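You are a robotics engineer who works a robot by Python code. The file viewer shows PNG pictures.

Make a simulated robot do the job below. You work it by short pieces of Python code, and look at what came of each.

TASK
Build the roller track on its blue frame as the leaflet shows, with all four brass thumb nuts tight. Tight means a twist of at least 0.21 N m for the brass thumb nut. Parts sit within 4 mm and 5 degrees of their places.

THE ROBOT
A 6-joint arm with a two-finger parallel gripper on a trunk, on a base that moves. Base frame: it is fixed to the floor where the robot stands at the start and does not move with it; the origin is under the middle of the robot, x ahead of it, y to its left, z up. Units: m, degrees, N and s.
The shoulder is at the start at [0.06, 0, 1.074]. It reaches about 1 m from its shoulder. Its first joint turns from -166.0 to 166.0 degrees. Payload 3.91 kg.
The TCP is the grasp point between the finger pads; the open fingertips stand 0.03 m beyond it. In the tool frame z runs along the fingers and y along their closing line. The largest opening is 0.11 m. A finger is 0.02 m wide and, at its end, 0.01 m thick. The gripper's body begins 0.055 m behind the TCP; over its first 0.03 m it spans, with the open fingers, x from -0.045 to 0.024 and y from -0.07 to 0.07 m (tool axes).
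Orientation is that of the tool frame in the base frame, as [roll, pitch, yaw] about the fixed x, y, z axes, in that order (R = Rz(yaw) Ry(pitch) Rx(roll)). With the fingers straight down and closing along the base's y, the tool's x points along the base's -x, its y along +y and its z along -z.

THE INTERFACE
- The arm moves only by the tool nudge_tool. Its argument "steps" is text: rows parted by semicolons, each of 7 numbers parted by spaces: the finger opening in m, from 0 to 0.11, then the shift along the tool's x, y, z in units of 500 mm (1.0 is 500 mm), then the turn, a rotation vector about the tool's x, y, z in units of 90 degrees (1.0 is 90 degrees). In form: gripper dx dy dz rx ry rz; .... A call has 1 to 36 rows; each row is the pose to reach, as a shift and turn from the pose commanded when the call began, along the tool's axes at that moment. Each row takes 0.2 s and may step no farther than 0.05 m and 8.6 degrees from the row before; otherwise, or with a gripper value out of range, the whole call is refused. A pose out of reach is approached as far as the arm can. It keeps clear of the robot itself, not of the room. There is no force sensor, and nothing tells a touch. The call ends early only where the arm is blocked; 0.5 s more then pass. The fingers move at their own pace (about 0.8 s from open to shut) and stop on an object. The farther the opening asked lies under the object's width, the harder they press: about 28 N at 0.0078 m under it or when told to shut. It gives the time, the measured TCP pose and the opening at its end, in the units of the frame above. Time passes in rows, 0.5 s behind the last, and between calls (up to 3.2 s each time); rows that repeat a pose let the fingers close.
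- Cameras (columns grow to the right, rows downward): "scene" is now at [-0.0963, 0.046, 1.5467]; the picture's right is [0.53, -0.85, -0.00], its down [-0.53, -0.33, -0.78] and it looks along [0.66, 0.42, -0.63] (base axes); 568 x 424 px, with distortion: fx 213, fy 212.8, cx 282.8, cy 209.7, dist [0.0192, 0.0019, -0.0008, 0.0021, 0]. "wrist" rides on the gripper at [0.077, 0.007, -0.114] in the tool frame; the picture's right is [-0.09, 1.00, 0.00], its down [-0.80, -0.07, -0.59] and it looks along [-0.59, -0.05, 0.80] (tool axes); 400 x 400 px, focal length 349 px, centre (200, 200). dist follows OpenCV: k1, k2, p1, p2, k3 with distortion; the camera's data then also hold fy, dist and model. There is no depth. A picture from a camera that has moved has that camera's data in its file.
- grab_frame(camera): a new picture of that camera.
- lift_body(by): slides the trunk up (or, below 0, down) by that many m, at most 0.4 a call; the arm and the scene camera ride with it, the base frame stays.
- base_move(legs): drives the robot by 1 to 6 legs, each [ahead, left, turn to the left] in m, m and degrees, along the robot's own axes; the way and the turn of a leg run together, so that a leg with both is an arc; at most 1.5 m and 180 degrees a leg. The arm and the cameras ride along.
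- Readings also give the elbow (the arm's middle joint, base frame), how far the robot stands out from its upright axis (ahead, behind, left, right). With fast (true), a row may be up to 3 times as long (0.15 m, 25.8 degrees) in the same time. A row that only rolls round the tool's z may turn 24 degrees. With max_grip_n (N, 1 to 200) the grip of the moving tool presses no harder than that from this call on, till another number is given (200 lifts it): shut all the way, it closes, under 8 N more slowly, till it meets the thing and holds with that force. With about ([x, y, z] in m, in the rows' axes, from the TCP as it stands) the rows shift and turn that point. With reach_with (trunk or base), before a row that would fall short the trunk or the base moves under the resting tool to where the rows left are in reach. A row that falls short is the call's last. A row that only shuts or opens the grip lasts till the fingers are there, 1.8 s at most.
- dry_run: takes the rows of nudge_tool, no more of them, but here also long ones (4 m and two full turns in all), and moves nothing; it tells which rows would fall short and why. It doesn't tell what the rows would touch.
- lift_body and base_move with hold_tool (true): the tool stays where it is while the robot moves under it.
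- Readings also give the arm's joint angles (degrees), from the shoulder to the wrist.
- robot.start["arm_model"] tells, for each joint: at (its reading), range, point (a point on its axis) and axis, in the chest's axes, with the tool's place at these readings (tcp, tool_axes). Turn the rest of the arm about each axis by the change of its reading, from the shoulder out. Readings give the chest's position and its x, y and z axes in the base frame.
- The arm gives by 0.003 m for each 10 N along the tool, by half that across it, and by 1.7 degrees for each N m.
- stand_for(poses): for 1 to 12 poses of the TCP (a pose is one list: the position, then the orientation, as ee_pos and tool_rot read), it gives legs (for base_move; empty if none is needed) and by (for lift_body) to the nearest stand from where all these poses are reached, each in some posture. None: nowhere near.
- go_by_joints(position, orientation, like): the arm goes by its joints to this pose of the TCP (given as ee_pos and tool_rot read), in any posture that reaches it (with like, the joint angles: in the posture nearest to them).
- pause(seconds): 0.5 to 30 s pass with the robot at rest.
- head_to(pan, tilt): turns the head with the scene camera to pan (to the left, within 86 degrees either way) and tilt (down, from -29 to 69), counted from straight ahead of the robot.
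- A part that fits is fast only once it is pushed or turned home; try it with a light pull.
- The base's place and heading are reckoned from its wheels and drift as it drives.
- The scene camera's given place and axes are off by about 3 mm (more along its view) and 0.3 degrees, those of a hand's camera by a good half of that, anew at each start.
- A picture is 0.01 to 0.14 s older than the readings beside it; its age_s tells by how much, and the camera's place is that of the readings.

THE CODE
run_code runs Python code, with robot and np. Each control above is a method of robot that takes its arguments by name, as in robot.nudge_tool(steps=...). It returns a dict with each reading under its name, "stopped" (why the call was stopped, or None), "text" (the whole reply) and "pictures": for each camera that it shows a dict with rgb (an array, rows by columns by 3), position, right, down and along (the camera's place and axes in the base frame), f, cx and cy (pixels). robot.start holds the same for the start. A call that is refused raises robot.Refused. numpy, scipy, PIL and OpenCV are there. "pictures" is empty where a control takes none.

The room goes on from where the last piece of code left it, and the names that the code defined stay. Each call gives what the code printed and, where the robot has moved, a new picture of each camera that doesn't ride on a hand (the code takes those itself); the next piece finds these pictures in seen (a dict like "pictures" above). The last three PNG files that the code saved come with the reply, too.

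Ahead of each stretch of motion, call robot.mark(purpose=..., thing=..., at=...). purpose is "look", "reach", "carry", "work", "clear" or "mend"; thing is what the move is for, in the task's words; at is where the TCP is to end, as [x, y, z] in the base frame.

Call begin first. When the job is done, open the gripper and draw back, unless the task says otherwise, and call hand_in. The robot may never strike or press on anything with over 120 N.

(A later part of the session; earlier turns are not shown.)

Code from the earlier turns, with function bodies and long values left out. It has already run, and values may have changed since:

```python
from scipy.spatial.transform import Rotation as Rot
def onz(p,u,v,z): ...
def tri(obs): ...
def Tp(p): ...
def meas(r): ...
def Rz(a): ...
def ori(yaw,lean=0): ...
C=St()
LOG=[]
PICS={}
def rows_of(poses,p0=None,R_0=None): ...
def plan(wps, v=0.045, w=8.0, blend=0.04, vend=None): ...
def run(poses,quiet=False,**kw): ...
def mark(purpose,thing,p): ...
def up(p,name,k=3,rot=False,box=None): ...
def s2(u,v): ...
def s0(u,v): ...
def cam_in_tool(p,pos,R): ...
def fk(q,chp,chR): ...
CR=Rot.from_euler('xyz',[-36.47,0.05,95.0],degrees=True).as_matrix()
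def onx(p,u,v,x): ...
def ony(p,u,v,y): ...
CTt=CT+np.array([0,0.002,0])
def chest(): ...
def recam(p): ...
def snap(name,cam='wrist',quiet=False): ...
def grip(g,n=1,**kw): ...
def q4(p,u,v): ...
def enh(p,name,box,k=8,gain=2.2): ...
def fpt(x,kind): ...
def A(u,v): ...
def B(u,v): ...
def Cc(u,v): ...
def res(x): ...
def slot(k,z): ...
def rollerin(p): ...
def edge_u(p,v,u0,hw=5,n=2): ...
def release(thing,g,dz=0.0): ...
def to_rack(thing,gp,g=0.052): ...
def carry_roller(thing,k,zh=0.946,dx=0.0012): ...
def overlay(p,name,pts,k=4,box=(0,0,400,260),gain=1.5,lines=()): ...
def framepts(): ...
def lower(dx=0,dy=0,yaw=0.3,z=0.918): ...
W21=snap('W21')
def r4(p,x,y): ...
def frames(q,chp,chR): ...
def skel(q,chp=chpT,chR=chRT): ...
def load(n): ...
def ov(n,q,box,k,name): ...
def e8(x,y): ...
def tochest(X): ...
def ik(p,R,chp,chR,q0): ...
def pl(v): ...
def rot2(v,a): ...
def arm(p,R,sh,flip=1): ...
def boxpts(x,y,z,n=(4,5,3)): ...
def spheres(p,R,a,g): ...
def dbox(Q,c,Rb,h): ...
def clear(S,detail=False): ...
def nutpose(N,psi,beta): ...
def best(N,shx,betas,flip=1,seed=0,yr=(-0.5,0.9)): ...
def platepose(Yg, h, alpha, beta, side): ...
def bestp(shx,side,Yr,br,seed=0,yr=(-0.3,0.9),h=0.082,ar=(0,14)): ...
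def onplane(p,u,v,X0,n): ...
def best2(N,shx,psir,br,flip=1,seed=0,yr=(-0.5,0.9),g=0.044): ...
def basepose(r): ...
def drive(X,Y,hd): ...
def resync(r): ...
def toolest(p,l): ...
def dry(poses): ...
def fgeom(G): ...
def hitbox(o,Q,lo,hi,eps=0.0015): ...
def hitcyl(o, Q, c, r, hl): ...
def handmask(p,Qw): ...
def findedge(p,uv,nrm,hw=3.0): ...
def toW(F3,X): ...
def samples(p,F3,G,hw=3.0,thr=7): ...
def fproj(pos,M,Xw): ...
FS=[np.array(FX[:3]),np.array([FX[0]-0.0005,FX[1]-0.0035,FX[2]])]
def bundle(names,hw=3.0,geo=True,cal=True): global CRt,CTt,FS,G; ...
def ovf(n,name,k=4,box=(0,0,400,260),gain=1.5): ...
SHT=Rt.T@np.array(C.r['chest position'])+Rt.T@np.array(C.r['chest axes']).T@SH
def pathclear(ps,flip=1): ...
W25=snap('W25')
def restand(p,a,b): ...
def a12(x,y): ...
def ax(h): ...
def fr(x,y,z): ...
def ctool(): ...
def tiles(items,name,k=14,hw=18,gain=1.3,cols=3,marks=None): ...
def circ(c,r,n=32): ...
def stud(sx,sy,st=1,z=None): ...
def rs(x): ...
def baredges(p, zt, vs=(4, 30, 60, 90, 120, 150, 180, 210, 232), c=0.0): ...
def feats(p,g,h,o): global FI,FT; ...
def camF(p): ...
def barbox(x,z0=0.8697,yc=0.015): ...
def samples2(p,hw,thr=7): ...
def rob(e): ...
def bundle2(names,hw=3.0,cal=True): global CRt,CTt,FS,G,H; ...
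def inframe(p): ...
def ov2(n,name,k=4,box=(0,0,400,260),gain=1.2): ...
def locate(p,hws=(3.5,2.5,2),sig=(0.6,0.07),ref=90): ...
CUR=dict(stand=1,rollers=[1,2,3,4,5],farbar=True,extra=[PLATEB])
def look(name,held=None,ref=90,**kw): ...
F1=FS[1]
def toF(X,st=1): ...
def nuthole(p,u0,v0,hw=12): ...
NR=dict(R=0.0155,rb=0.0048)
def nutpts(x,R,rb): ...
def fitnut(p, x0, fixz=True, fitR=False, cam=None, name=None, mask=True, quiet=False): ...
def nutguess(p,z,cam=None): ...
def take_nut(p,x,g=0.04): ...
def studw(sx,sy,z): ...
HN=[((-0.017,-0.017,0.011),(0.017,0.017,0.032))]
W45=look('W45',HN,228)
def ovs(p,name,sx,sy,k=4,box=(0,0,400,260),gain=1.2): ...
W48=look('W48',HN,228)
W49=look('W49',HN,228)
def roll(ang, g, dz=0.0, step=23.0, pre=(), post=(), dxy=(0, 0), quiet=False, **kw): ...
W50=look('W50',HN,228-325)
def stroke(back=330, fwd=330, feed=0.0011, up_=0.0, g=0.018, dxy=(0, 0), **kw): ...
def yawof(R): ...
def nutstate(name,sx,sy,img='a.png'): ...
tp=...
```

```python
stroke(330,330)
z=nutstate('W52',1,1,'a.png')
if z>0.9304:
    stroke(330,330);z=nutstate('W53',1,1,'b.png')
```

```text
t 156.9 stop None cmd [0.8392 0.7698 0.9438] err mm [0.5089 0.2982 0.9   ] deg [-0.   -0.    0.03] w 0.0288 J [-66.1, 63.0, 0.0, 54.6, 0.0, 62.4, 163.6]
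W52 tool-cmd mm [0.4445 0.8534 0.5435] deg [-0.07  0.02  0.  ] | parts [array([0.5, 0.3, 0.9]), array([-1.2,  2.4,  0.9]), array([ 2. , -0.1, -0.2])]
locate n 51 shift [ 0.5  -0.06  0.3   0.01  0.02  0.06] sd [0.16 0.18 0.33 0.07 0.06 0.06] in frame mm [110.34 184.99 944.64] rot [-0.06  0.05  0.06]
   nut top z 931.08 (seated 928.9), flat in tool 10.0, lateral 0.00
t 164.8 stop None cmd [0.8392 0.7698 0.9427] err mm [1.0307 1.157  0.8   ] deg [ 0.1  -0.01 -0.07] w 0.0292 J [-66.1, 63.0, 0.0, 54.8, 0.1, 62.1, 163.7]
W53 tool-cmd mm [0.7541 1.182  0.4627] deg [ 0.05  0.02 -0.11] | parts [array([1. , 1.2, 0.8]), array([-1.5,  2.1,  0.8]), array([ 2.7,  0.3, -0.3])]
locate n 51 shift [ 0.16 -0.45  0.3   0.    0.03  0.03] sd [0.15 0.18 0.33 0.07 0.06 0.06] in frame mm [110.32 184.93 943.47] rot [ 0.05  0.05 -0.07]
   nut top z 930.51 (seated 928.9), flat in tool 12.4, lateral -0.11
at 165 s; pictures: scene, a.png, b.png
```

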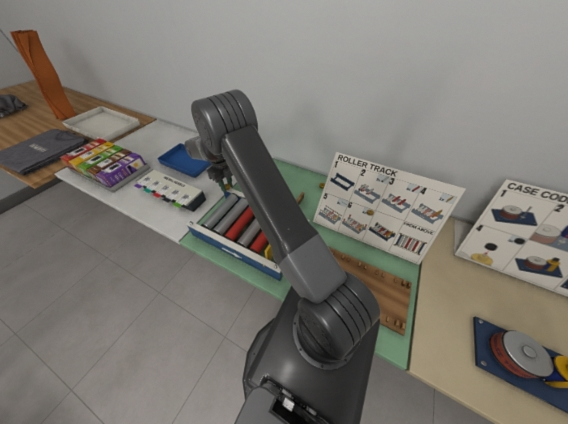

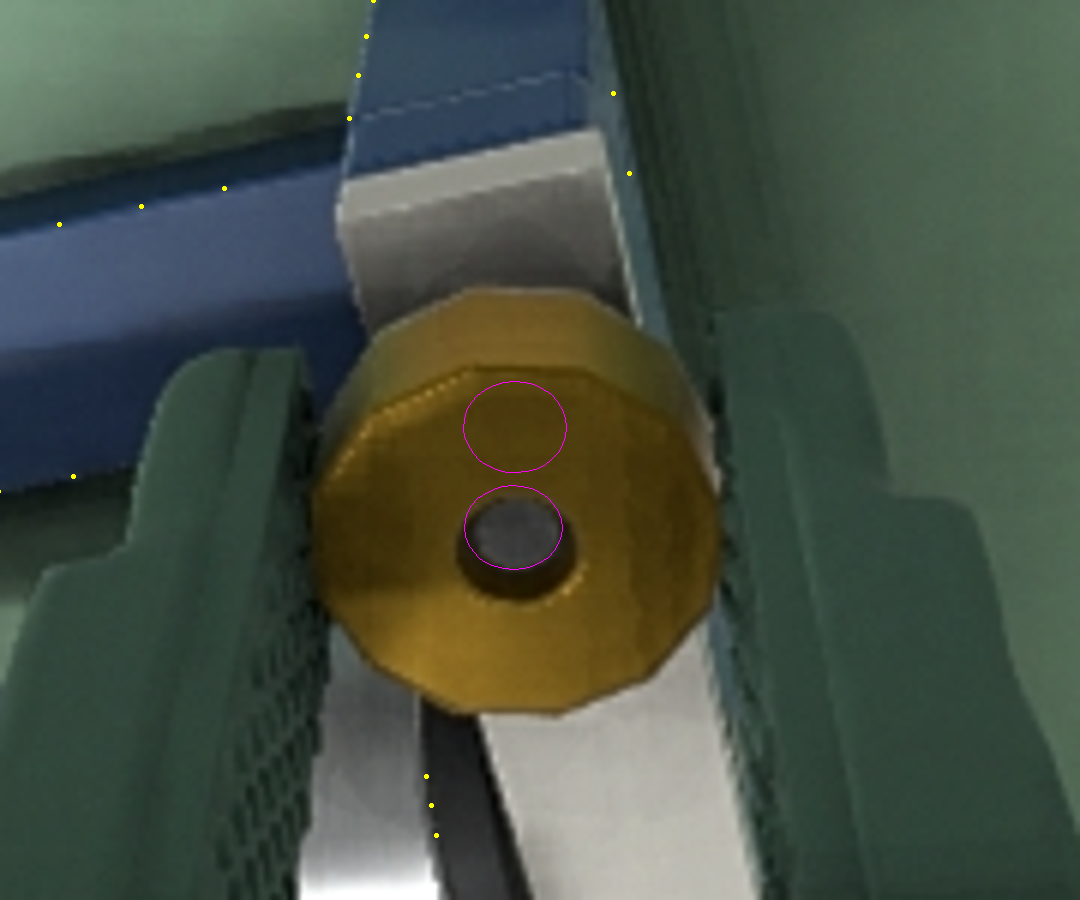

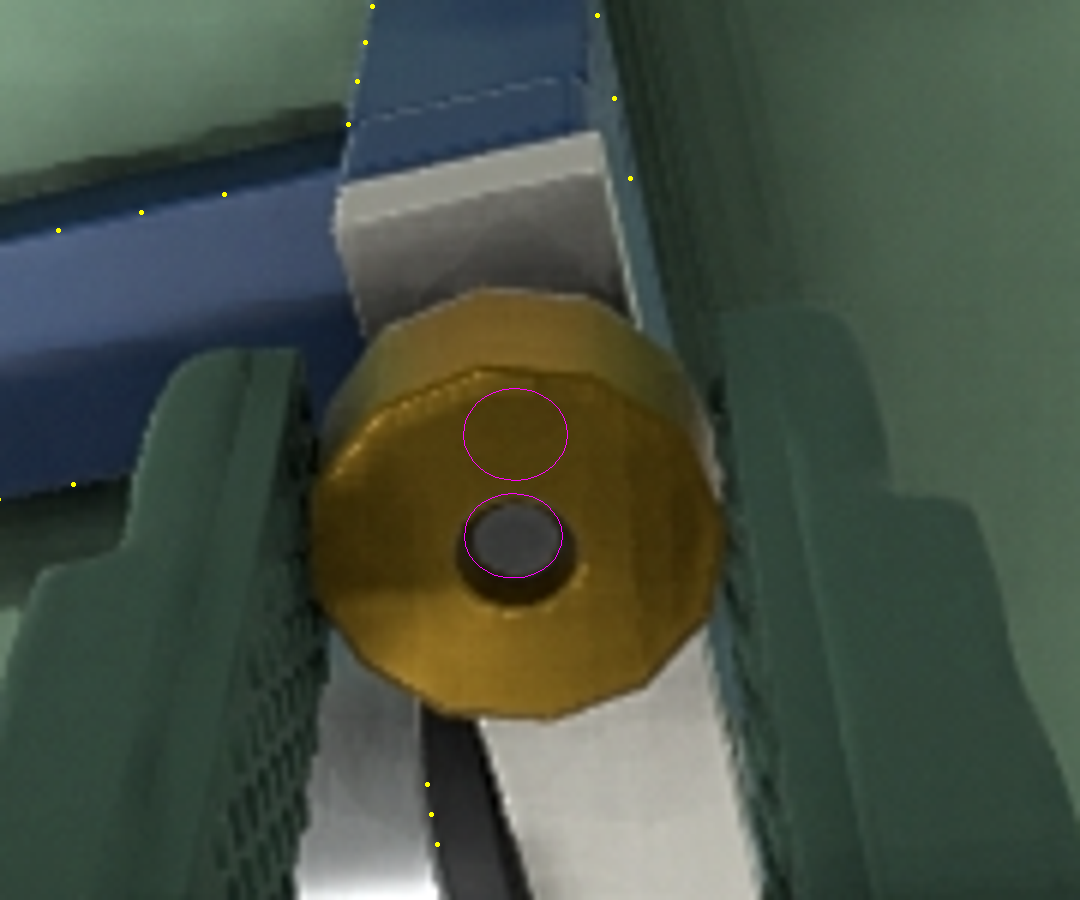

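```python
def lag(p): return Rot.from_matrix(p['tool0'][1]@p['cmd'][1].T).as_rotvec(degrees=True)[2]
stroke(330,150,feed=0.0005)
z=nutstate('W54',1,1,'a.png');print('lag',lag(PICS['W54']))
```

```text
t 171.3 stop None cmd [0.8392 0.7698 0.9422] err mm [0.1481 0.4708 0.1   ] deg [-0.01 -0.1   0.23] w 0.0293 J [-66.1, 63.0, 0.0, 54.8, -0.1, 62.1, -16.5]
W54 tool-cmd mm [0.0861 1.1533 0.6396] deg [-0.04 -0.12  0.18] | parts [array([0.1, 0.5, 0.1]), array([-0.7,  2.1,  1.3]), array([0.8, 0.9, 0.5])]
locate n 34 shift [ 0.84 -0.5  -0.21 -0.02 -0.    0.04] sd [0.09 0.21 0.56 0.06 0.07 0.06] in frame mm [110.32 184.85 942.63] rot [-0.06 -0.12  0.22]
   nut top z 930.42 (seated 928.9), flat in tool 13.7, lateral -0.26
lag 0.18470857939247898
at 171 s; pictures: scene, a.png
```

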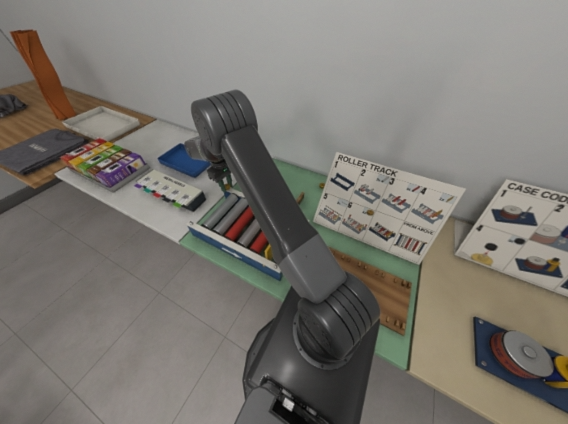

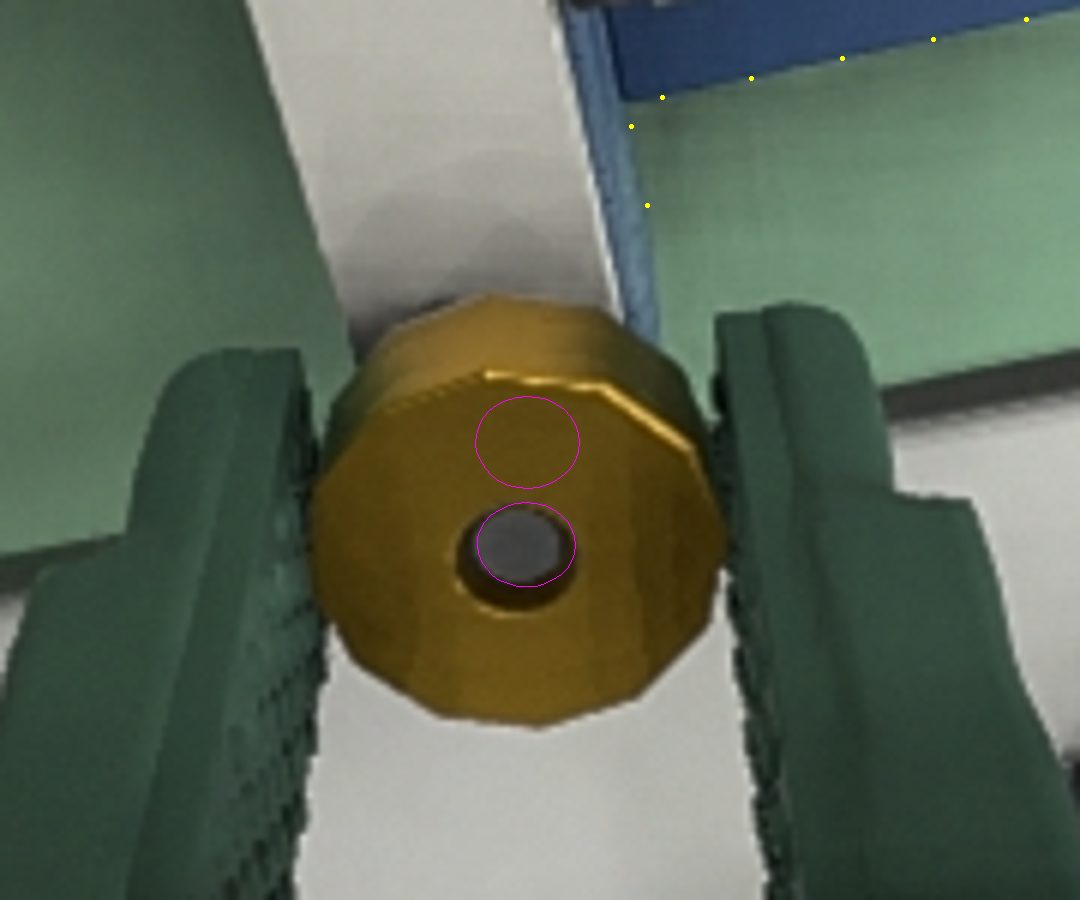

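```python
roll(45,0.018,dz=0.00015,step=15)
z=nutstate('W55',1,1,'a.png');print('lag',lag(PICS['W55']))
```

```text
t 172.2 stop None cmd [0.8392 0.7698 0.9421] err mm [-0.1618  0.2865  0.75  ] deg [ 0.2  -0.1   0.33] w 0.0295 J [-66.1, 62.8, 0.0, 55.1, 0.0, 61.7, 28.3]
W55 tool-cmd mm [-1.1545  0.7391  1.2927] deg [ 0.22 -0.11  0.33] | parts [array([-0.2,  0.3,  0.7]), array([-1.5,  1.9,  2.4]), array([-1.8, -0. ,  0.7])]
locate n 44 shift [ 1.11 -0.89  0.35 -0.02  0.05  0.03] sd [0.13 0.11 0.31 0.07 0.06 0.06] in frame mm [109.34 184.06 943.7 ] rot [ 0.2  -0.06  0.36]
   nut top z 931.71 (seated 928.9), flat in tool -1.3, lateral -0.20
lag 0.33314283775751574
at 172 s; pictures: scene, a.png
```

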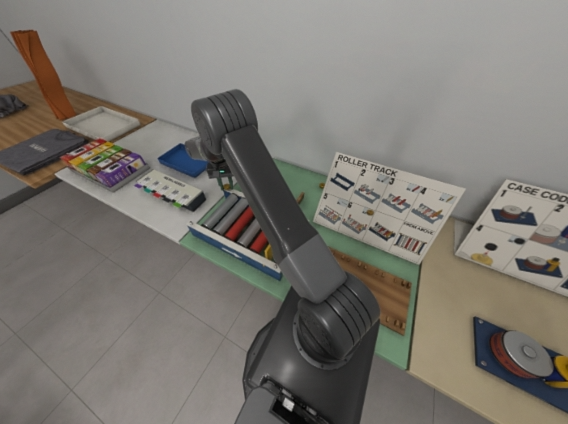

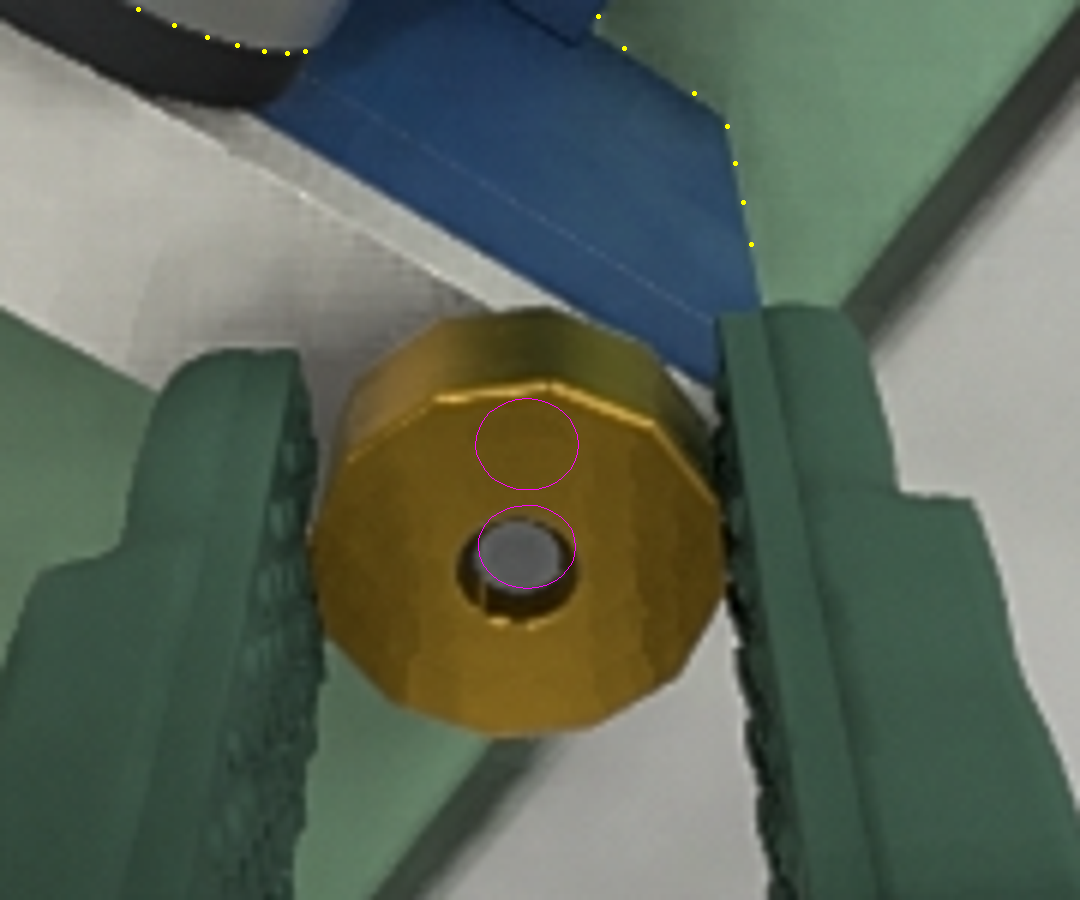

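```python
def nutang(p):
    x=fitnut(p,np.r_[0,0,p['tool'][0][2]-0.9295],quiet=True);return x[3],(yawof(p['tool'][1])-x[3])%30
print([nutang(PICS[n]) for n in('W53','W54','W55')])
roll(5,0.0,step=2.5)
z=nutstate('W56',1,1,'a.png');print('lag',lag(PICS['W56']),nutang(PICS['W56']),[Rot.from_matrix(v[1]@C.R.T).as_rotvec(degrees=True)[2] for v in PICS['W56']['raw'].values()])
```

```text
[(np.float64(12.701821970416674), np.float64(10.223721885677406)), (np.float64(14.182084670341652), np.float64(9.040370486132957)), (np.float64(-5.7859223502264285), np.float64(14.148004488567047))]
t 172.8 stop None cmd [0.8392 0.7698 0.9421] err mm [0.0579 0.514  0.75  ] deg [ 0.05 -0.08  0.33] w 0.029 J [-66.1, 63.0, 0.0, 54.8, -0.1, 62.0, 33.4]
W56 tool-cmd mm [-0.3332  0.8395  0.5641] deg [ 0.   -0.12  0.33] | parts [array([0.1, 0.5, 0.7]), array([-0.8,  2.1,  1.9]), array([-0.2, -0.1, -0.9])]
locate n 47 shift [ 0.48 -0.7   0.87 -0.01  0.05  0.  ] sd [0.13 0.11 0.29 0.07 0.05 0.06] in frame mm [109.54 184.35 943.49] rot [-0.01 -0.06  0.33]
   nut top z 931.56 (seated 928.9), flat in tool -8.0, lateral -0.17
lag 0.3287295316143644 (np.float64(-7.893055804803815), np.float64(11.226475545082778)) [np.float64(0.32822880833915263), np.float64(0.32262402922717875), np.float64(0.3353355555408264)]
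at 173 s; pictures: scene, a.png
```

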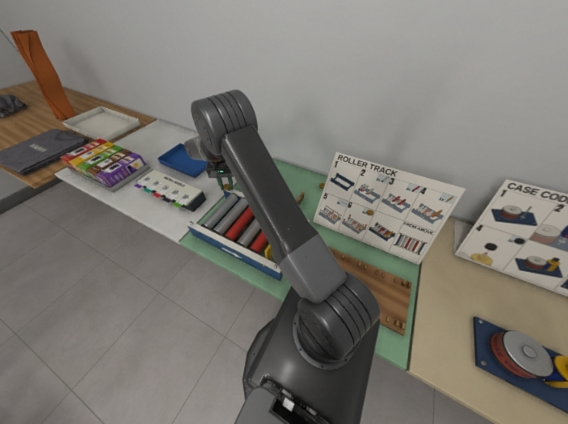

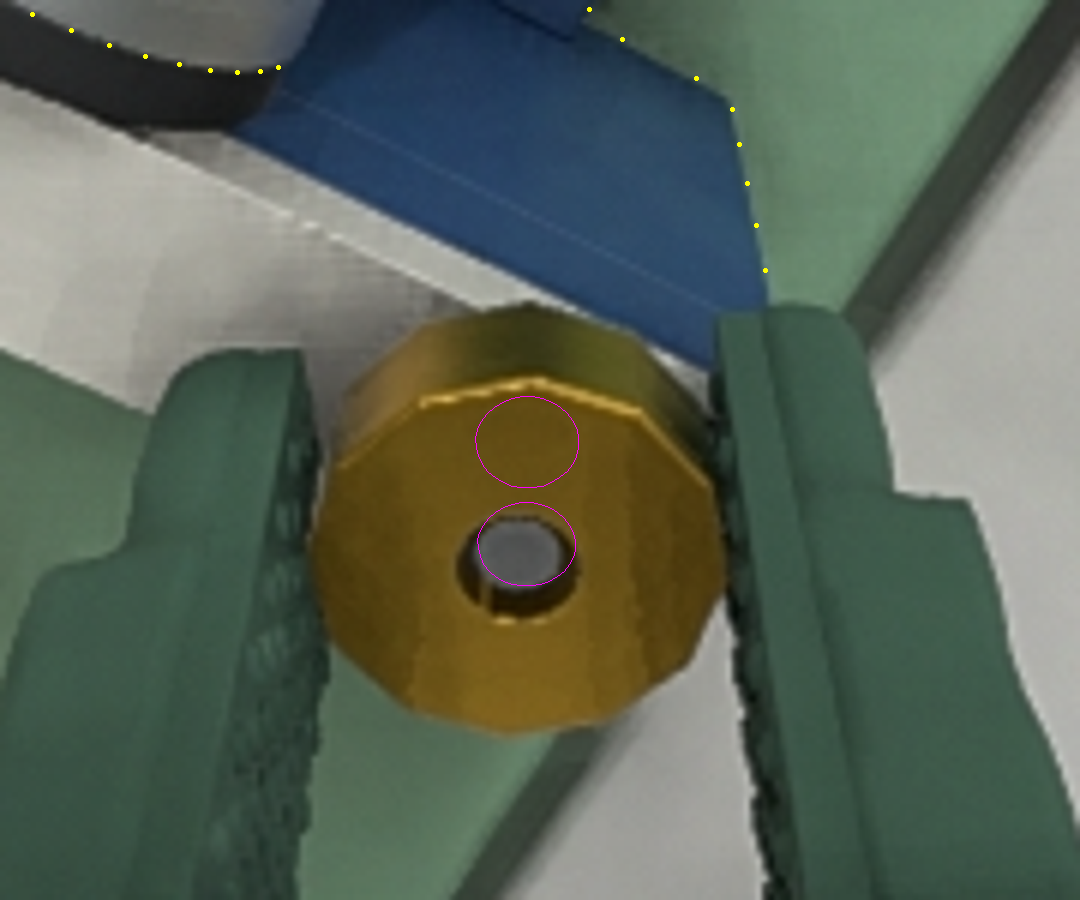

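```python
def yawerr(r):
    mp,mR=meas(r);return Rot.from_matrix(mR@C.R.T).as_rotvec(degrees=True)[2]
r=robot.pause(seconds=1.0);print(yawerr(r),r['joint angles'],r['gripper_width'],r['t'])
p=Tp(robot.grab_frame(camera='wrist')['pictures']['wrist']);M=np.array([p['right'],p['down'],p['along']]).T;print(Rot.from_matrix(M@CR.T@C.R.T).as_rotvec(degrees=True))
for n in sorted(PICS):
    if n[0]=='W' and 'raw' in PICS[n] and int(n[1:])>=23: print(n,round(yawof(PICS[n]['cmd'][1])),round(float(np.mean([Rot.from_matrix(v[1]@PICS[n]['cmd'][1].T).as_rotvec(degrees=True)[2] for v in PICS[n]['raw'].values()])),2),end=' | ')
```

```text
0.12814156009559094 [-66.1, 63.0, 0.0, 54.9, -0.1, 62.0, 33.6] 0.0291 173.8
[-0.1035 -0.0808  0.1045]
W23 -83 -0.04 | W24 -90 0.14 | W25 -90 0.02 | W26 -89 0.04 | W27 -89 -0.0 | W28 1 -0.14 | W29 1 -0.23 | W30 1 -0.1 | W31 91 -0.18 | W32 91 -0.08 | W33 91 -0.09 | W34 91 -0.17 | W35 91 -0.13 | W36 91 -0.18 | W37 91 -0.03 | W38 91 -0.04 | W39 91 0.07 | W40 91 0.05 | W41 91 0.07 | W42 165 -0.28 | W43 165 -0.21 | W44 172 -0.1 | W45 -132 -0.08 | W46 -132 -0.13 | W47 -132 -0.13 | W48 -132 -0.13 | W49 -132 -0.15 | W50 -97 -0.1 | W51 -97 -0.08 | W52 -97 0.0 | W53 -97 -0.11 | W54 83 0.18 | W55 38 0.33 | W56 33 0.33 |
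at 174 s; pictures: scene
```

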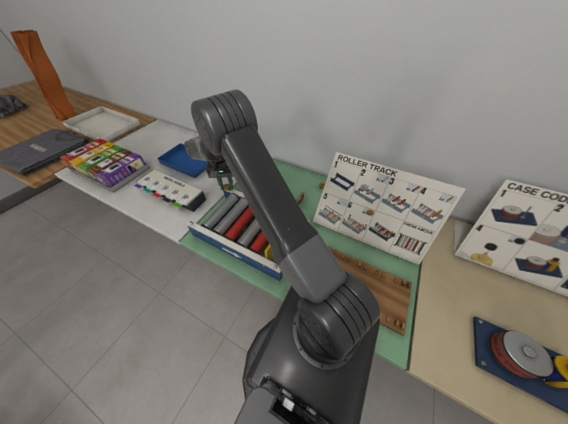

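```python
V21=restand(W21,0,1)
NB=onz(*nuthole(V21,400-688/4,260-729/4,8),0.8522);NCc=onz(*nuthole(V21,400-685/4,260-494/4,7),0.8522);print(NB,NCc,onz(W25,787/4,767/4,0.8522))
def leave_nut():
    mark('clear','brass thumb nut',C.p+[0,0,0.05]);run([(C.p.copy(),C.R.copy(),0.042)],quiet=True)
leave_nut()
Rn=ori(115);gp=np.r_[NB[:2],0.893]+[-0.0008,-0.0008,0]
mark('reach','brass thumb nut',np.r_[NB[:2],0.865])
ps=plan([(C.p+[0,0,0.06],C.R,0.046,0.03),([1.07,0.56,1.0],ori(100),0.046),(gp+[-0.005,0.012,0.07],Rn,0.046),(gp,Rn,0.046,0.03)],blend=0.04);pathclear(ps);dry(ps)
run(ps)
W57=snap('W57');zn=W57['tool'][0][2]-0.8522;enh(W57,'b.png',(0,0,400,260),2,1.2)
x=fitnut(W57,nutguess(W57,zn),name='a.png')
```

```text
[1.1305 0.4265 0.8522] [1.1635 0.3385 0.8522] [1.1523 0.0035 0.8522]
[('frame', 3), ('frame', 31), ('frame', 46), ('frame', 48), ('frame', 52), ('frame', 68), ('frame', 88), ('rest', 106), ('rest', 105), ('leaf', 105), ('leaf', 74), ('leaf', 42), ('leaf', 49), ('leaf', 29), ('wall', 29), ('wall', 27), ('wall', 26)]
every row is in reach
t 178.3 stop None cmd [1.1297 0.4257 0.893 ] err mm [ 2.0183  0.3121 -1.5   ] deg [ 0.14  0.18 -0.07] w 0.0459 J [-26.0, 66.8, 0.0, 56.3, 0.1, 56.9, -88.4] chz 1.1223
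W57 tool-cmd mm [ 1.1724  0.5057 -0.692 ] deg [ 0.06  0.13 -0.05] | parts [array([ 2. ,  0.3, -1.5]), array([0.2, 1.1, 0.3]), array([ 1.3,  0.1, -0.9])]
nut mm [-1.58  0.19 40.11] flat 11.0 deg R,rb [14.6  4.5] cost 0.20 n 60
at 178 s; pictures: scene, b.png, a.png
```

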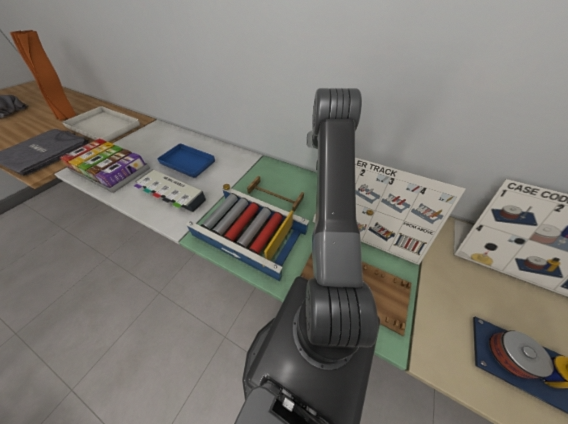

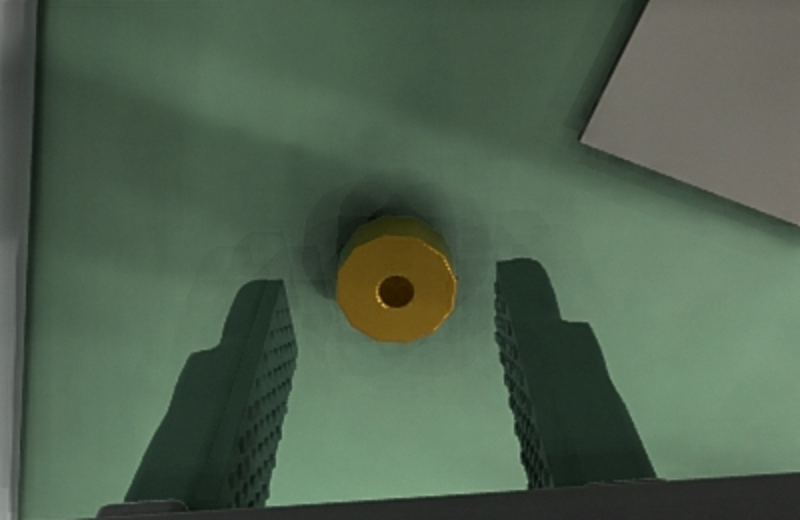

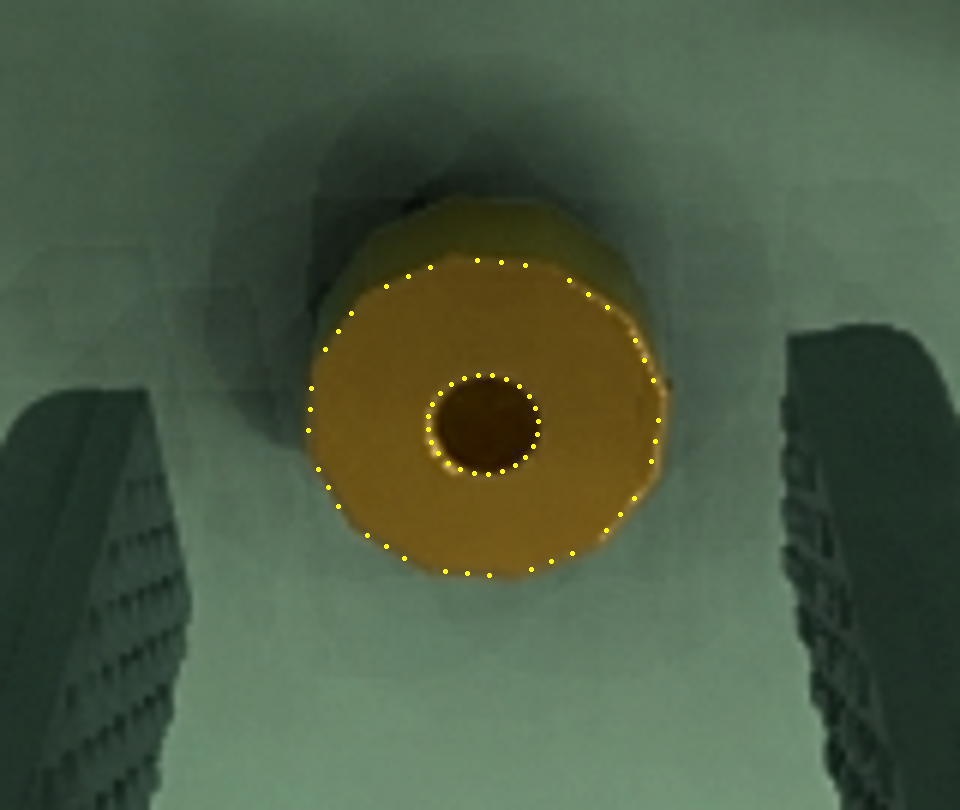

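```python
x[3]=6;NR['R']=0.0148
take_nut(W57,x)
W58=snap('W58');zn=W58['tool'][0][2]-0.8522;xn=fitnut(W58,np.r_[0,0,zn],name='b.png')
def j1at(p):
    d=np.array(p)[:2]-SHT[:2];return np.degrees(np.arctan2(d[1],d[0])+np.arcsin(0.065/np.linalg.norm(d)))
sp=studw(-1,1,0.995);yaw_s=j1at(sp)+167;print(yaw_s);y0=yawof(C.R)%360
mark('carry','brass thumb nut',studw(-1,1,0.948))
ps=plan([(np.r_[C.p[0]-0.005,C.p[1]+0.015,0.96],ori(y0+6),0.018,0.035),([1.05,0.55,1.02],ori(y0+32),0.018),(sp+[0.03,-0.015,0.025],ori(yaw_s-10),0.018),(sp,ori(yaw_s),0.018,0.025)],blend=0.05);pathclear(ps);dry(ps)
run(ps)
W59=look('W59',HN,yaw_s-F1[2]);ovs(W59,'a.png',-1,1)
```

```text
t 180.2 stop None cmd [1.1288 0.4271 0.8654] err mm [-0.0778  0.474   0.408 ] deg [ 0.03 -0.09 -0.07] w 0.0288 J [-26.2, 69.1, 0.0, 56.4, 0.0, 54.3, -82.1] chz 1.1223
W58 tool-cmd mm [-0.4778  0.3266  0.4719] deg [ 0.02 -0.11 -0.1 ] | parts [array([-0.1,  0.5,  0.4]), array([-0.7,  1. ,  1.6]), array([-0.7, -0.5, -0.6])]
nut mm [ 0.51 -0.32 13.66] flat 3.7 deg R,rb [14.8  4.5] cost 0.16 n 47
253.4411267319289
[('wall', 28), ('wall', 30), ('leaf', 35), ('leaf', 32), ('leaf', 57), ('wall', 73), ('wall', 93), ('wall', 116), ('rest', 125), ('frame', 105), ('frame', 85), ('frame', 70), ('frame', 66), ('frame', 66), ('frame', 66), ('frame', 66), ('frame', 66), ('frame', 66), ('frame', 65), ('frame', 61), ('frame', 48), ('frame', 41)]
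every row is in reach
t 185.6 stop None cmd [0.6199 0.7686 0.995 ] err mm [-0.2982  0.9227  0.3   ] deg [ 0.12  0.07 -0.11] w 0.0288 J [-85.8, 50.4, 0.0, 71.4, 0.1, 57.9, -167.0] chz 1.1221
W59 tool-cmd mm [0.7329 0.5302 0.6532] deg [ 0.2   0.05 -0.13] | parts [array([-0.3,  0.9,  0.3]), array([-0.2,  0.8,  1.6]), array([ 2.7, -0.1,  0.1])]
locate n 67 shift [ 0.57  0.25  0.89  0.01 -0.02  0.02] sd [0.24 0.23 0.32 0.07 0.07 0.06] in frame mm [-108.59  185.87  996.55] rot [ 0.21  0.03 -0.11]
at 186 s; pictures: scene, b.png, a.png
```

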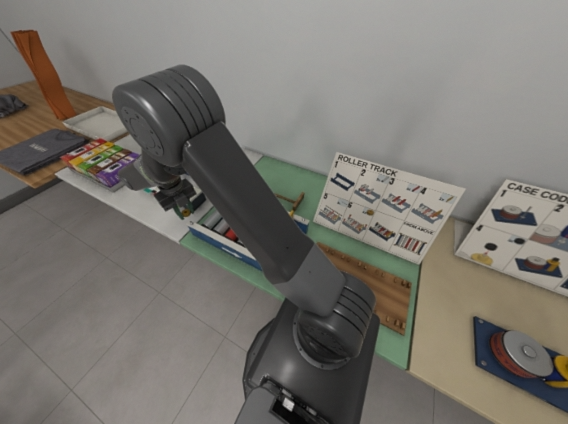

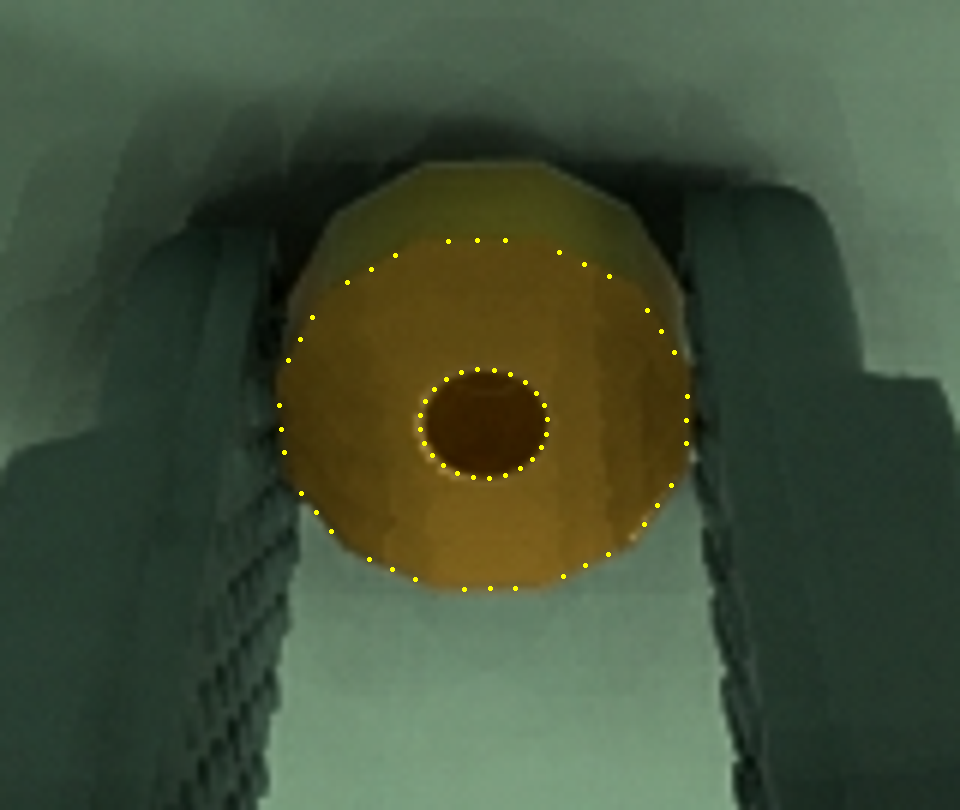

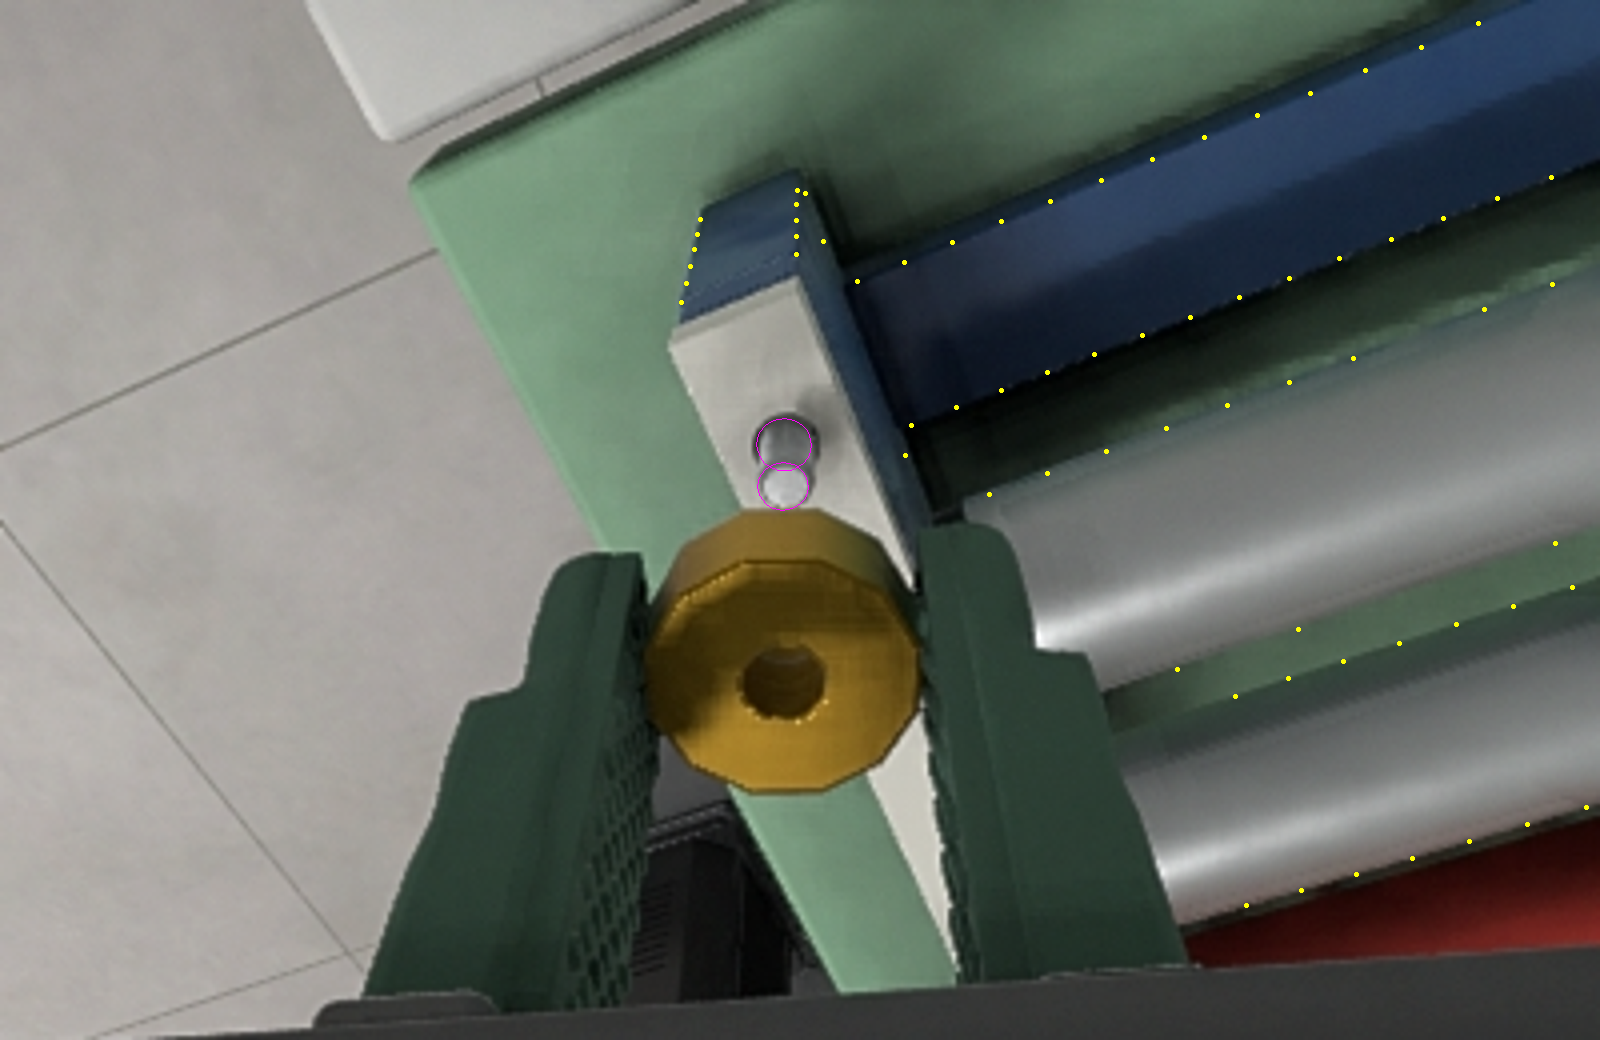

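```python
def onto_stud(p,sx,sy,xn,name):
    tp,tR=p['tool'];c=tp+tR@np.r_[xn[:2],xn[2]+0.016];d=studw(sx,sy,0)-c;print('trim mm',d[:2]*1000)
    xy=C.p[:2]+d[:2];ez=tp[2]-C.p[2]
    run(plan([(np.r_[xy,0.968-ez],C.R,0.018,0.016),(np.r_[xy,0.9605-ez],C.R,0.018,0.006)]),quiet=True)
    p=look(name+'a',HN,yawof(C.R)-FS[CUR['stand']][2]);tp,tR=p['tool'];c=tp+tR@np.r_[xn[:2],xn[2]+0.016];d=studw(sx,sy,0)-c;print('trim mm',d[:2]*1000)
    xy=C.p[:2]+d[:2]*0.7;ez=(ez+tp[2]-C.p[2])/2;zt=0.9322+xn[2]-ez
    mark('work','brass thumb nut',studw(sx,sy,0.942))
    run([(np.r_[xy,z],C.R,0.018) for z in (C.p[2]-0.0015,C.p[2]-0.004,C.p[2]-0.007)],quiet=True)
    p=look(name+'b',HN,yawof(C.R)-FS[CUR['stand']][2]);e=p['tool'][0][2]-C.p[2]-ez;print('resist mm',e*1000)
    assert e<0.002
    run([(np.r_[xy,z],C.R,0.018) for z in np.linspace(C.p[2],zt,4)[1:]])
    return nutstate(name,sx,sy)
onto_stud(W59,-1,1,np.array([0.00045,-0.00015,0.0137]),'W60')
```

```text
trim mm [-1.2727 -1.3604]
W60a tool-cmd mm [1.4307 0.3571 1.0914] deg [ 0.32  0.05 -0.12] | parts [array([1. , 0.6, 0.6]), array([-0.1,  0.7,  2.3]), array([ 3.3, -0.2,  0.4])]
locate n 48 shift [ 0.17 -0.64  0.62  0.   -0.01 -0.  ] sd [0.21 0.24 0.45 0.07 0.07 0.06] in frame mm [-109.59  183.45  960.66] rot [ 0.32  0.04 -0.13]
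trim mm [-0.2917  1.0041]
W60b tool-cmd mm [1.3156 0.74   0.7215] deg [ 0.21  0.03 -0.12] | parts [array([0.4, 0.7, 0.2]), array([0.2, 1.1, 2. ]), array([ 3.3,  0.4, -0.1])]
locate n 51 shift [ 0.59 -0.26  1.08  0.02 -0.03 -0.01] sd [0.18 0.23 0.33 0.07 0.07 0.07] in frame mm [-109.47  184.92  953.75] rot [ 0.23 -0.01 -0.14]
resist mm 0.16899089901595277
t 188.7 stop None cmd [0.6185 0.7679 0.9443] err mm [ 0.7309 -0.977   2.6284] deg [ 0.12  0.07 -0.11] w 0.0292 J [-85.9, 54.7, 0.0, 72.7, 0.0, 52.3, -166.8] chz 1.1222
W60 tool-cmd mm [ 1.4586 -0.4457  3.0715] deg [ 0.21  0.   -0.15] | parts [array([ 0.7, -1. ,  2.6]), array([ 0.6, -0.1,  3.1]), array([ 3.1, -0.3,  3.5])]
locate n 54 shift [ 0.47  0.19  0.71  0.03 -0.01  0.02] sd [0.19 0.22 0.31 0.07 0.07 0.07] in frame mm [-109.46  184.18  948.06] rot [ 0.24 -0.01 -0.13]
   nut top z 934.80 (seated 928.9), flat in tool 6.8, lateral -0.17
at 189 s; pictures: scene, a.png
```

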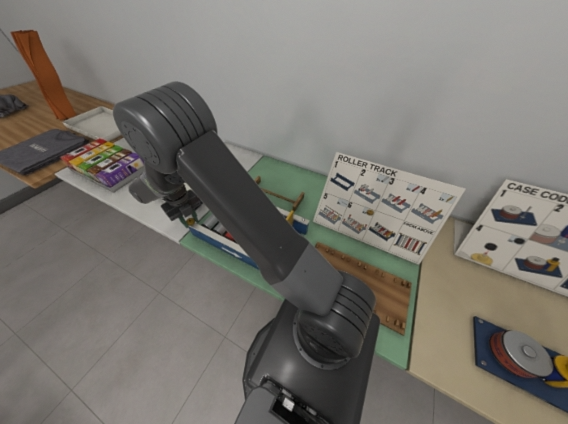

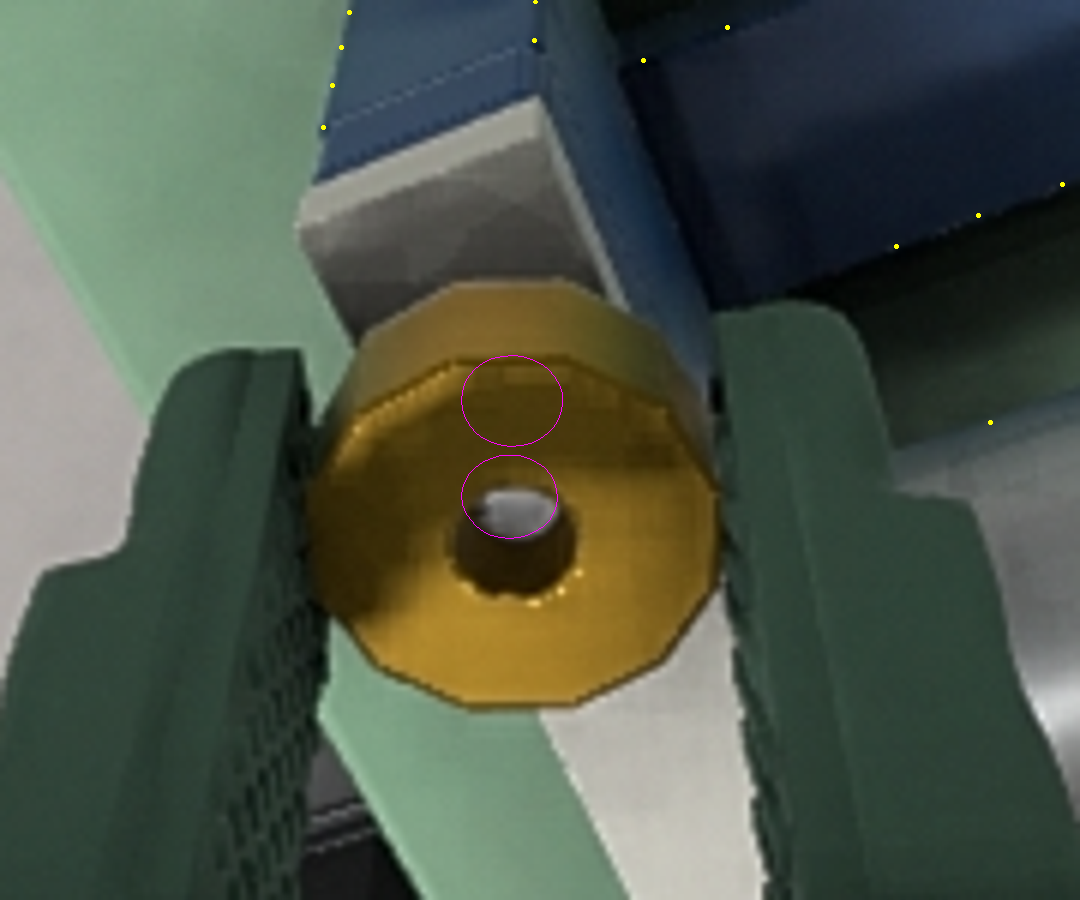

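```python
def screw_down(sx,sy,tag,first=335):
    if first: roll(first,0.018,dz=0.0);z=nutstate(tag+'1',sx,sy,None);print('lag %.2f'%lag(PICS[tag+'1']))
    for k in(2,3,4):
        stroke(335,335,feed=0.00115,up_=0.0005 if k==2 else 0);z=nutstate(tag+str(k),sx,sy,'a.png' if k==4 else None);l=lag(PICS[tag+str(k)]);print('lag %.2f'%l)
        if l>0.25: break
screw_down(-1,1,'N2_')
```

```text
t 192.3 stop None cmd [0.6185 0.7679 0.9443] err mm [ 0.6723 -0.173   2.9284] deg [ 0.01 -0.1   0.09] w 0.0289 J [-85.9, 54.8, 0.0, 72.5, -0.1, 52.4, 168.0]
N2_1 tool-cmd mm [1.9211 0.1597 2.4837] deg [ 0.09 -0.05  0.01] | parts [array([ 0.7, -0.2,  2.9]), array([1. , 0.9, 2.9]), array([ 4.1, -0.3,  1.6])]
locate n 37 shift [ 0.15  0.    0.16  0.02 -0.    0.01] sd [0.16 0.27 0.49 0.07 0.07 0.07] in frame mm [-109.31  184.6   946.91] rot [ 0.11 -0.06  0.02]
   nut top z 933.81 (seated 928.9), flat in tool 6.0, lateral -0.06
lag 0.01
t 200.8 stop None cmd [0.6185 0.7679 0.9436] err mm [1.4177 0.6898 0.1784] deg [-0.08 -0.11 -0.31] w 0.0273 J [-85.9, 55.1, 0.0, 72.4, -0.1, 52.4, 168.4]
N2_2 tool-cmd mm [1.8365 0.8135 0.3849] deg [-0.03 -0.11 -0.31] | parts [array([1.4, 0.7, 0.2]), array([1.1, 1. , 0.9]), array([3. , 0.7, 0. ])]
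locate n 37 shift [-0.05 -0.28  0.17  0.02 -0.    0.01] sd [0.16 0.28 0.5  0.07 0.07 0.07] in frame mm [-109.59  184.98  944.17] rot [-0.02 -0.11 -0.3 ]
   nut top z 932.33 (seated 928.9), flat in tool -9.7, lateral -0.17
lag -0.31
t 209.2 stop None cmd [0.6185 0.7679 0.9425] err mm [1.3275 0.733  0.8284] deg [-0.07 -0.21 -0.31] w 0.0296 J [-86.0, 55.2, 0.0, 72.4, -0.3, 52.3, 168.6]
N2_3 tool-cmd mm [1.3387 0.8541 1.1169] deg [ 0.   -0.2  -0.32] | parts [array([1.3, 0.7, 0.8]), array([0.7, 1.1, 1.4]), array([2. , 0.7, 1.1])]
locate n 38 shift [ 0.35 -0.28  0.1   0.01 -0.01  0.  ] sd [0.18 0.27 0.5  0.07 0.07 0.07] in frame mm [-109.69  185.01  943.69] rot [ 0.01 -0.22 -0.32]
   nut top z 931.07 (seated 928.9), flat in tool -14.8, lateral -0.09
lag -0.32
t 217.7 stop None cmd [0.6185 0.7679 0.9413] err mm [1.3003 2.298  1.3784] deg [ 0.41 -0.04  0.39] w 0.0279 J [-86.0, 55.1, 0.0, 72.5, -0.1, 51.8, 167.8]
N2_4 tool-cmd mm [1.5828 2.2193 1.8924] deg [ 0.41 -0.09  0.38] | parts [array([1.3, 2.3, 1.4]), array([0.2, 2.6, 2.8]), array([3.2, 1.8, 1.5])]
locate n 35 shift [ 0.15 -0.45  0.23  0.01 -0.02 -0.02] sd [0.17 0.28 0.51 0.07 0.07 0.07] in frame mm [-109.63  186.21  943.45] rot [ 0.42 -0.11  0.37]
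   nut top z 930.81 (seated 928.9), flat in tool 2.9, lateral -0.12
lag 0.38
at 218 s; pictures: scene, a.png
```

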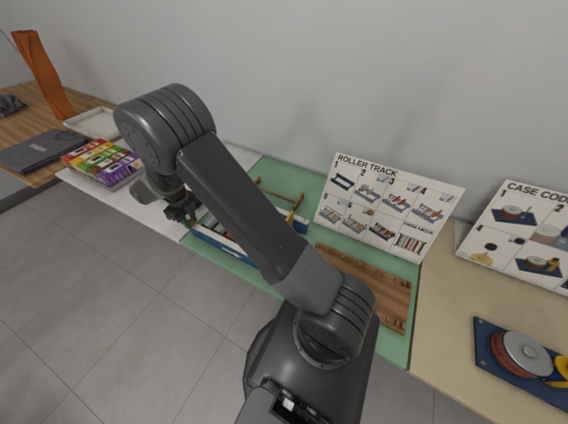

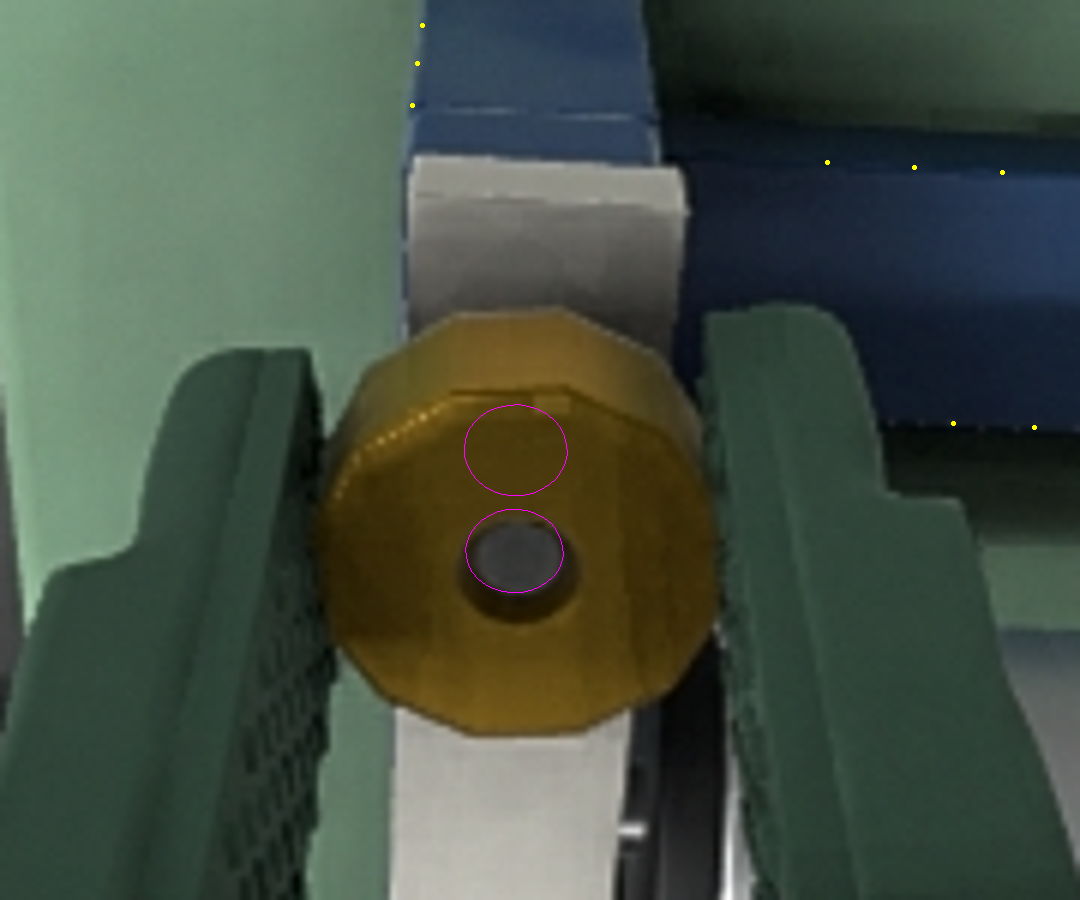

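```python
def z6(n,x,y): return (PICS[n],110+x/6,80+y/6)
def onFy(o_,y):
    F3=FS[o_[0]['stand']];n=Rz(F3[2])@np.array([0,1.,0]);return toF(onplane(*o_,toW(F3,np.array([0,y,0])),n),o_[0]['stand'])
for n,pts in(('N2_4',[(520,113),(540,161),(545,200)]),('W53',[(470,98),(480,157),(485,195)]),('W60',[(430,85),(430,138),(435,172)])):
    print(n,[(onFy(z6(n,*q),0.2045)*1000).round(1) for q in pts])
print('bar corner',toF(tri([q4(W59,797,290),z6('W60',541,130),z6('N2_4',686,207)])[0])*1000,toF(tri([q4(W59,670,348),z6('W60',300,230),z6('N2_4',410,195)])[0])*1000)
print('bar corner FL',toF(tri([q4(W45,746,272),(W48,543/3,314/3),z6('W53',607,168)])[0])*1000)
its=[(PICS[n],196,172) for n in('W52','W53','W54','W56','N2_2','N2_3','N2_4')]
_=tiles(its,'a.png',k=12,hw=16,gain=1.5,cols=4)
```

```text
N2_4 [array([-110.6,  204.5,  892.6]), array([-109.1,  204.5,  902.7]), array([-108.7,  204.5,  910.4])]
W53 [array([110.5, 204.5, 892.3]), array([111.6, 204.5, 905.5]), array([112.2, 204.5, 913. ])]
W60 [array([-109.3,  204.5,  892.7]), array([-108.7,  204.5,  905.1]), array([-107.9,  204.5,  912.8])]
bar corner [-99.1076 205.9047 915.5761] [-118.807   204.9029  913.6497]
bar corner FL [120.8478 204.1083 912.626 ]
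at 218 s; pictures: a.png
```

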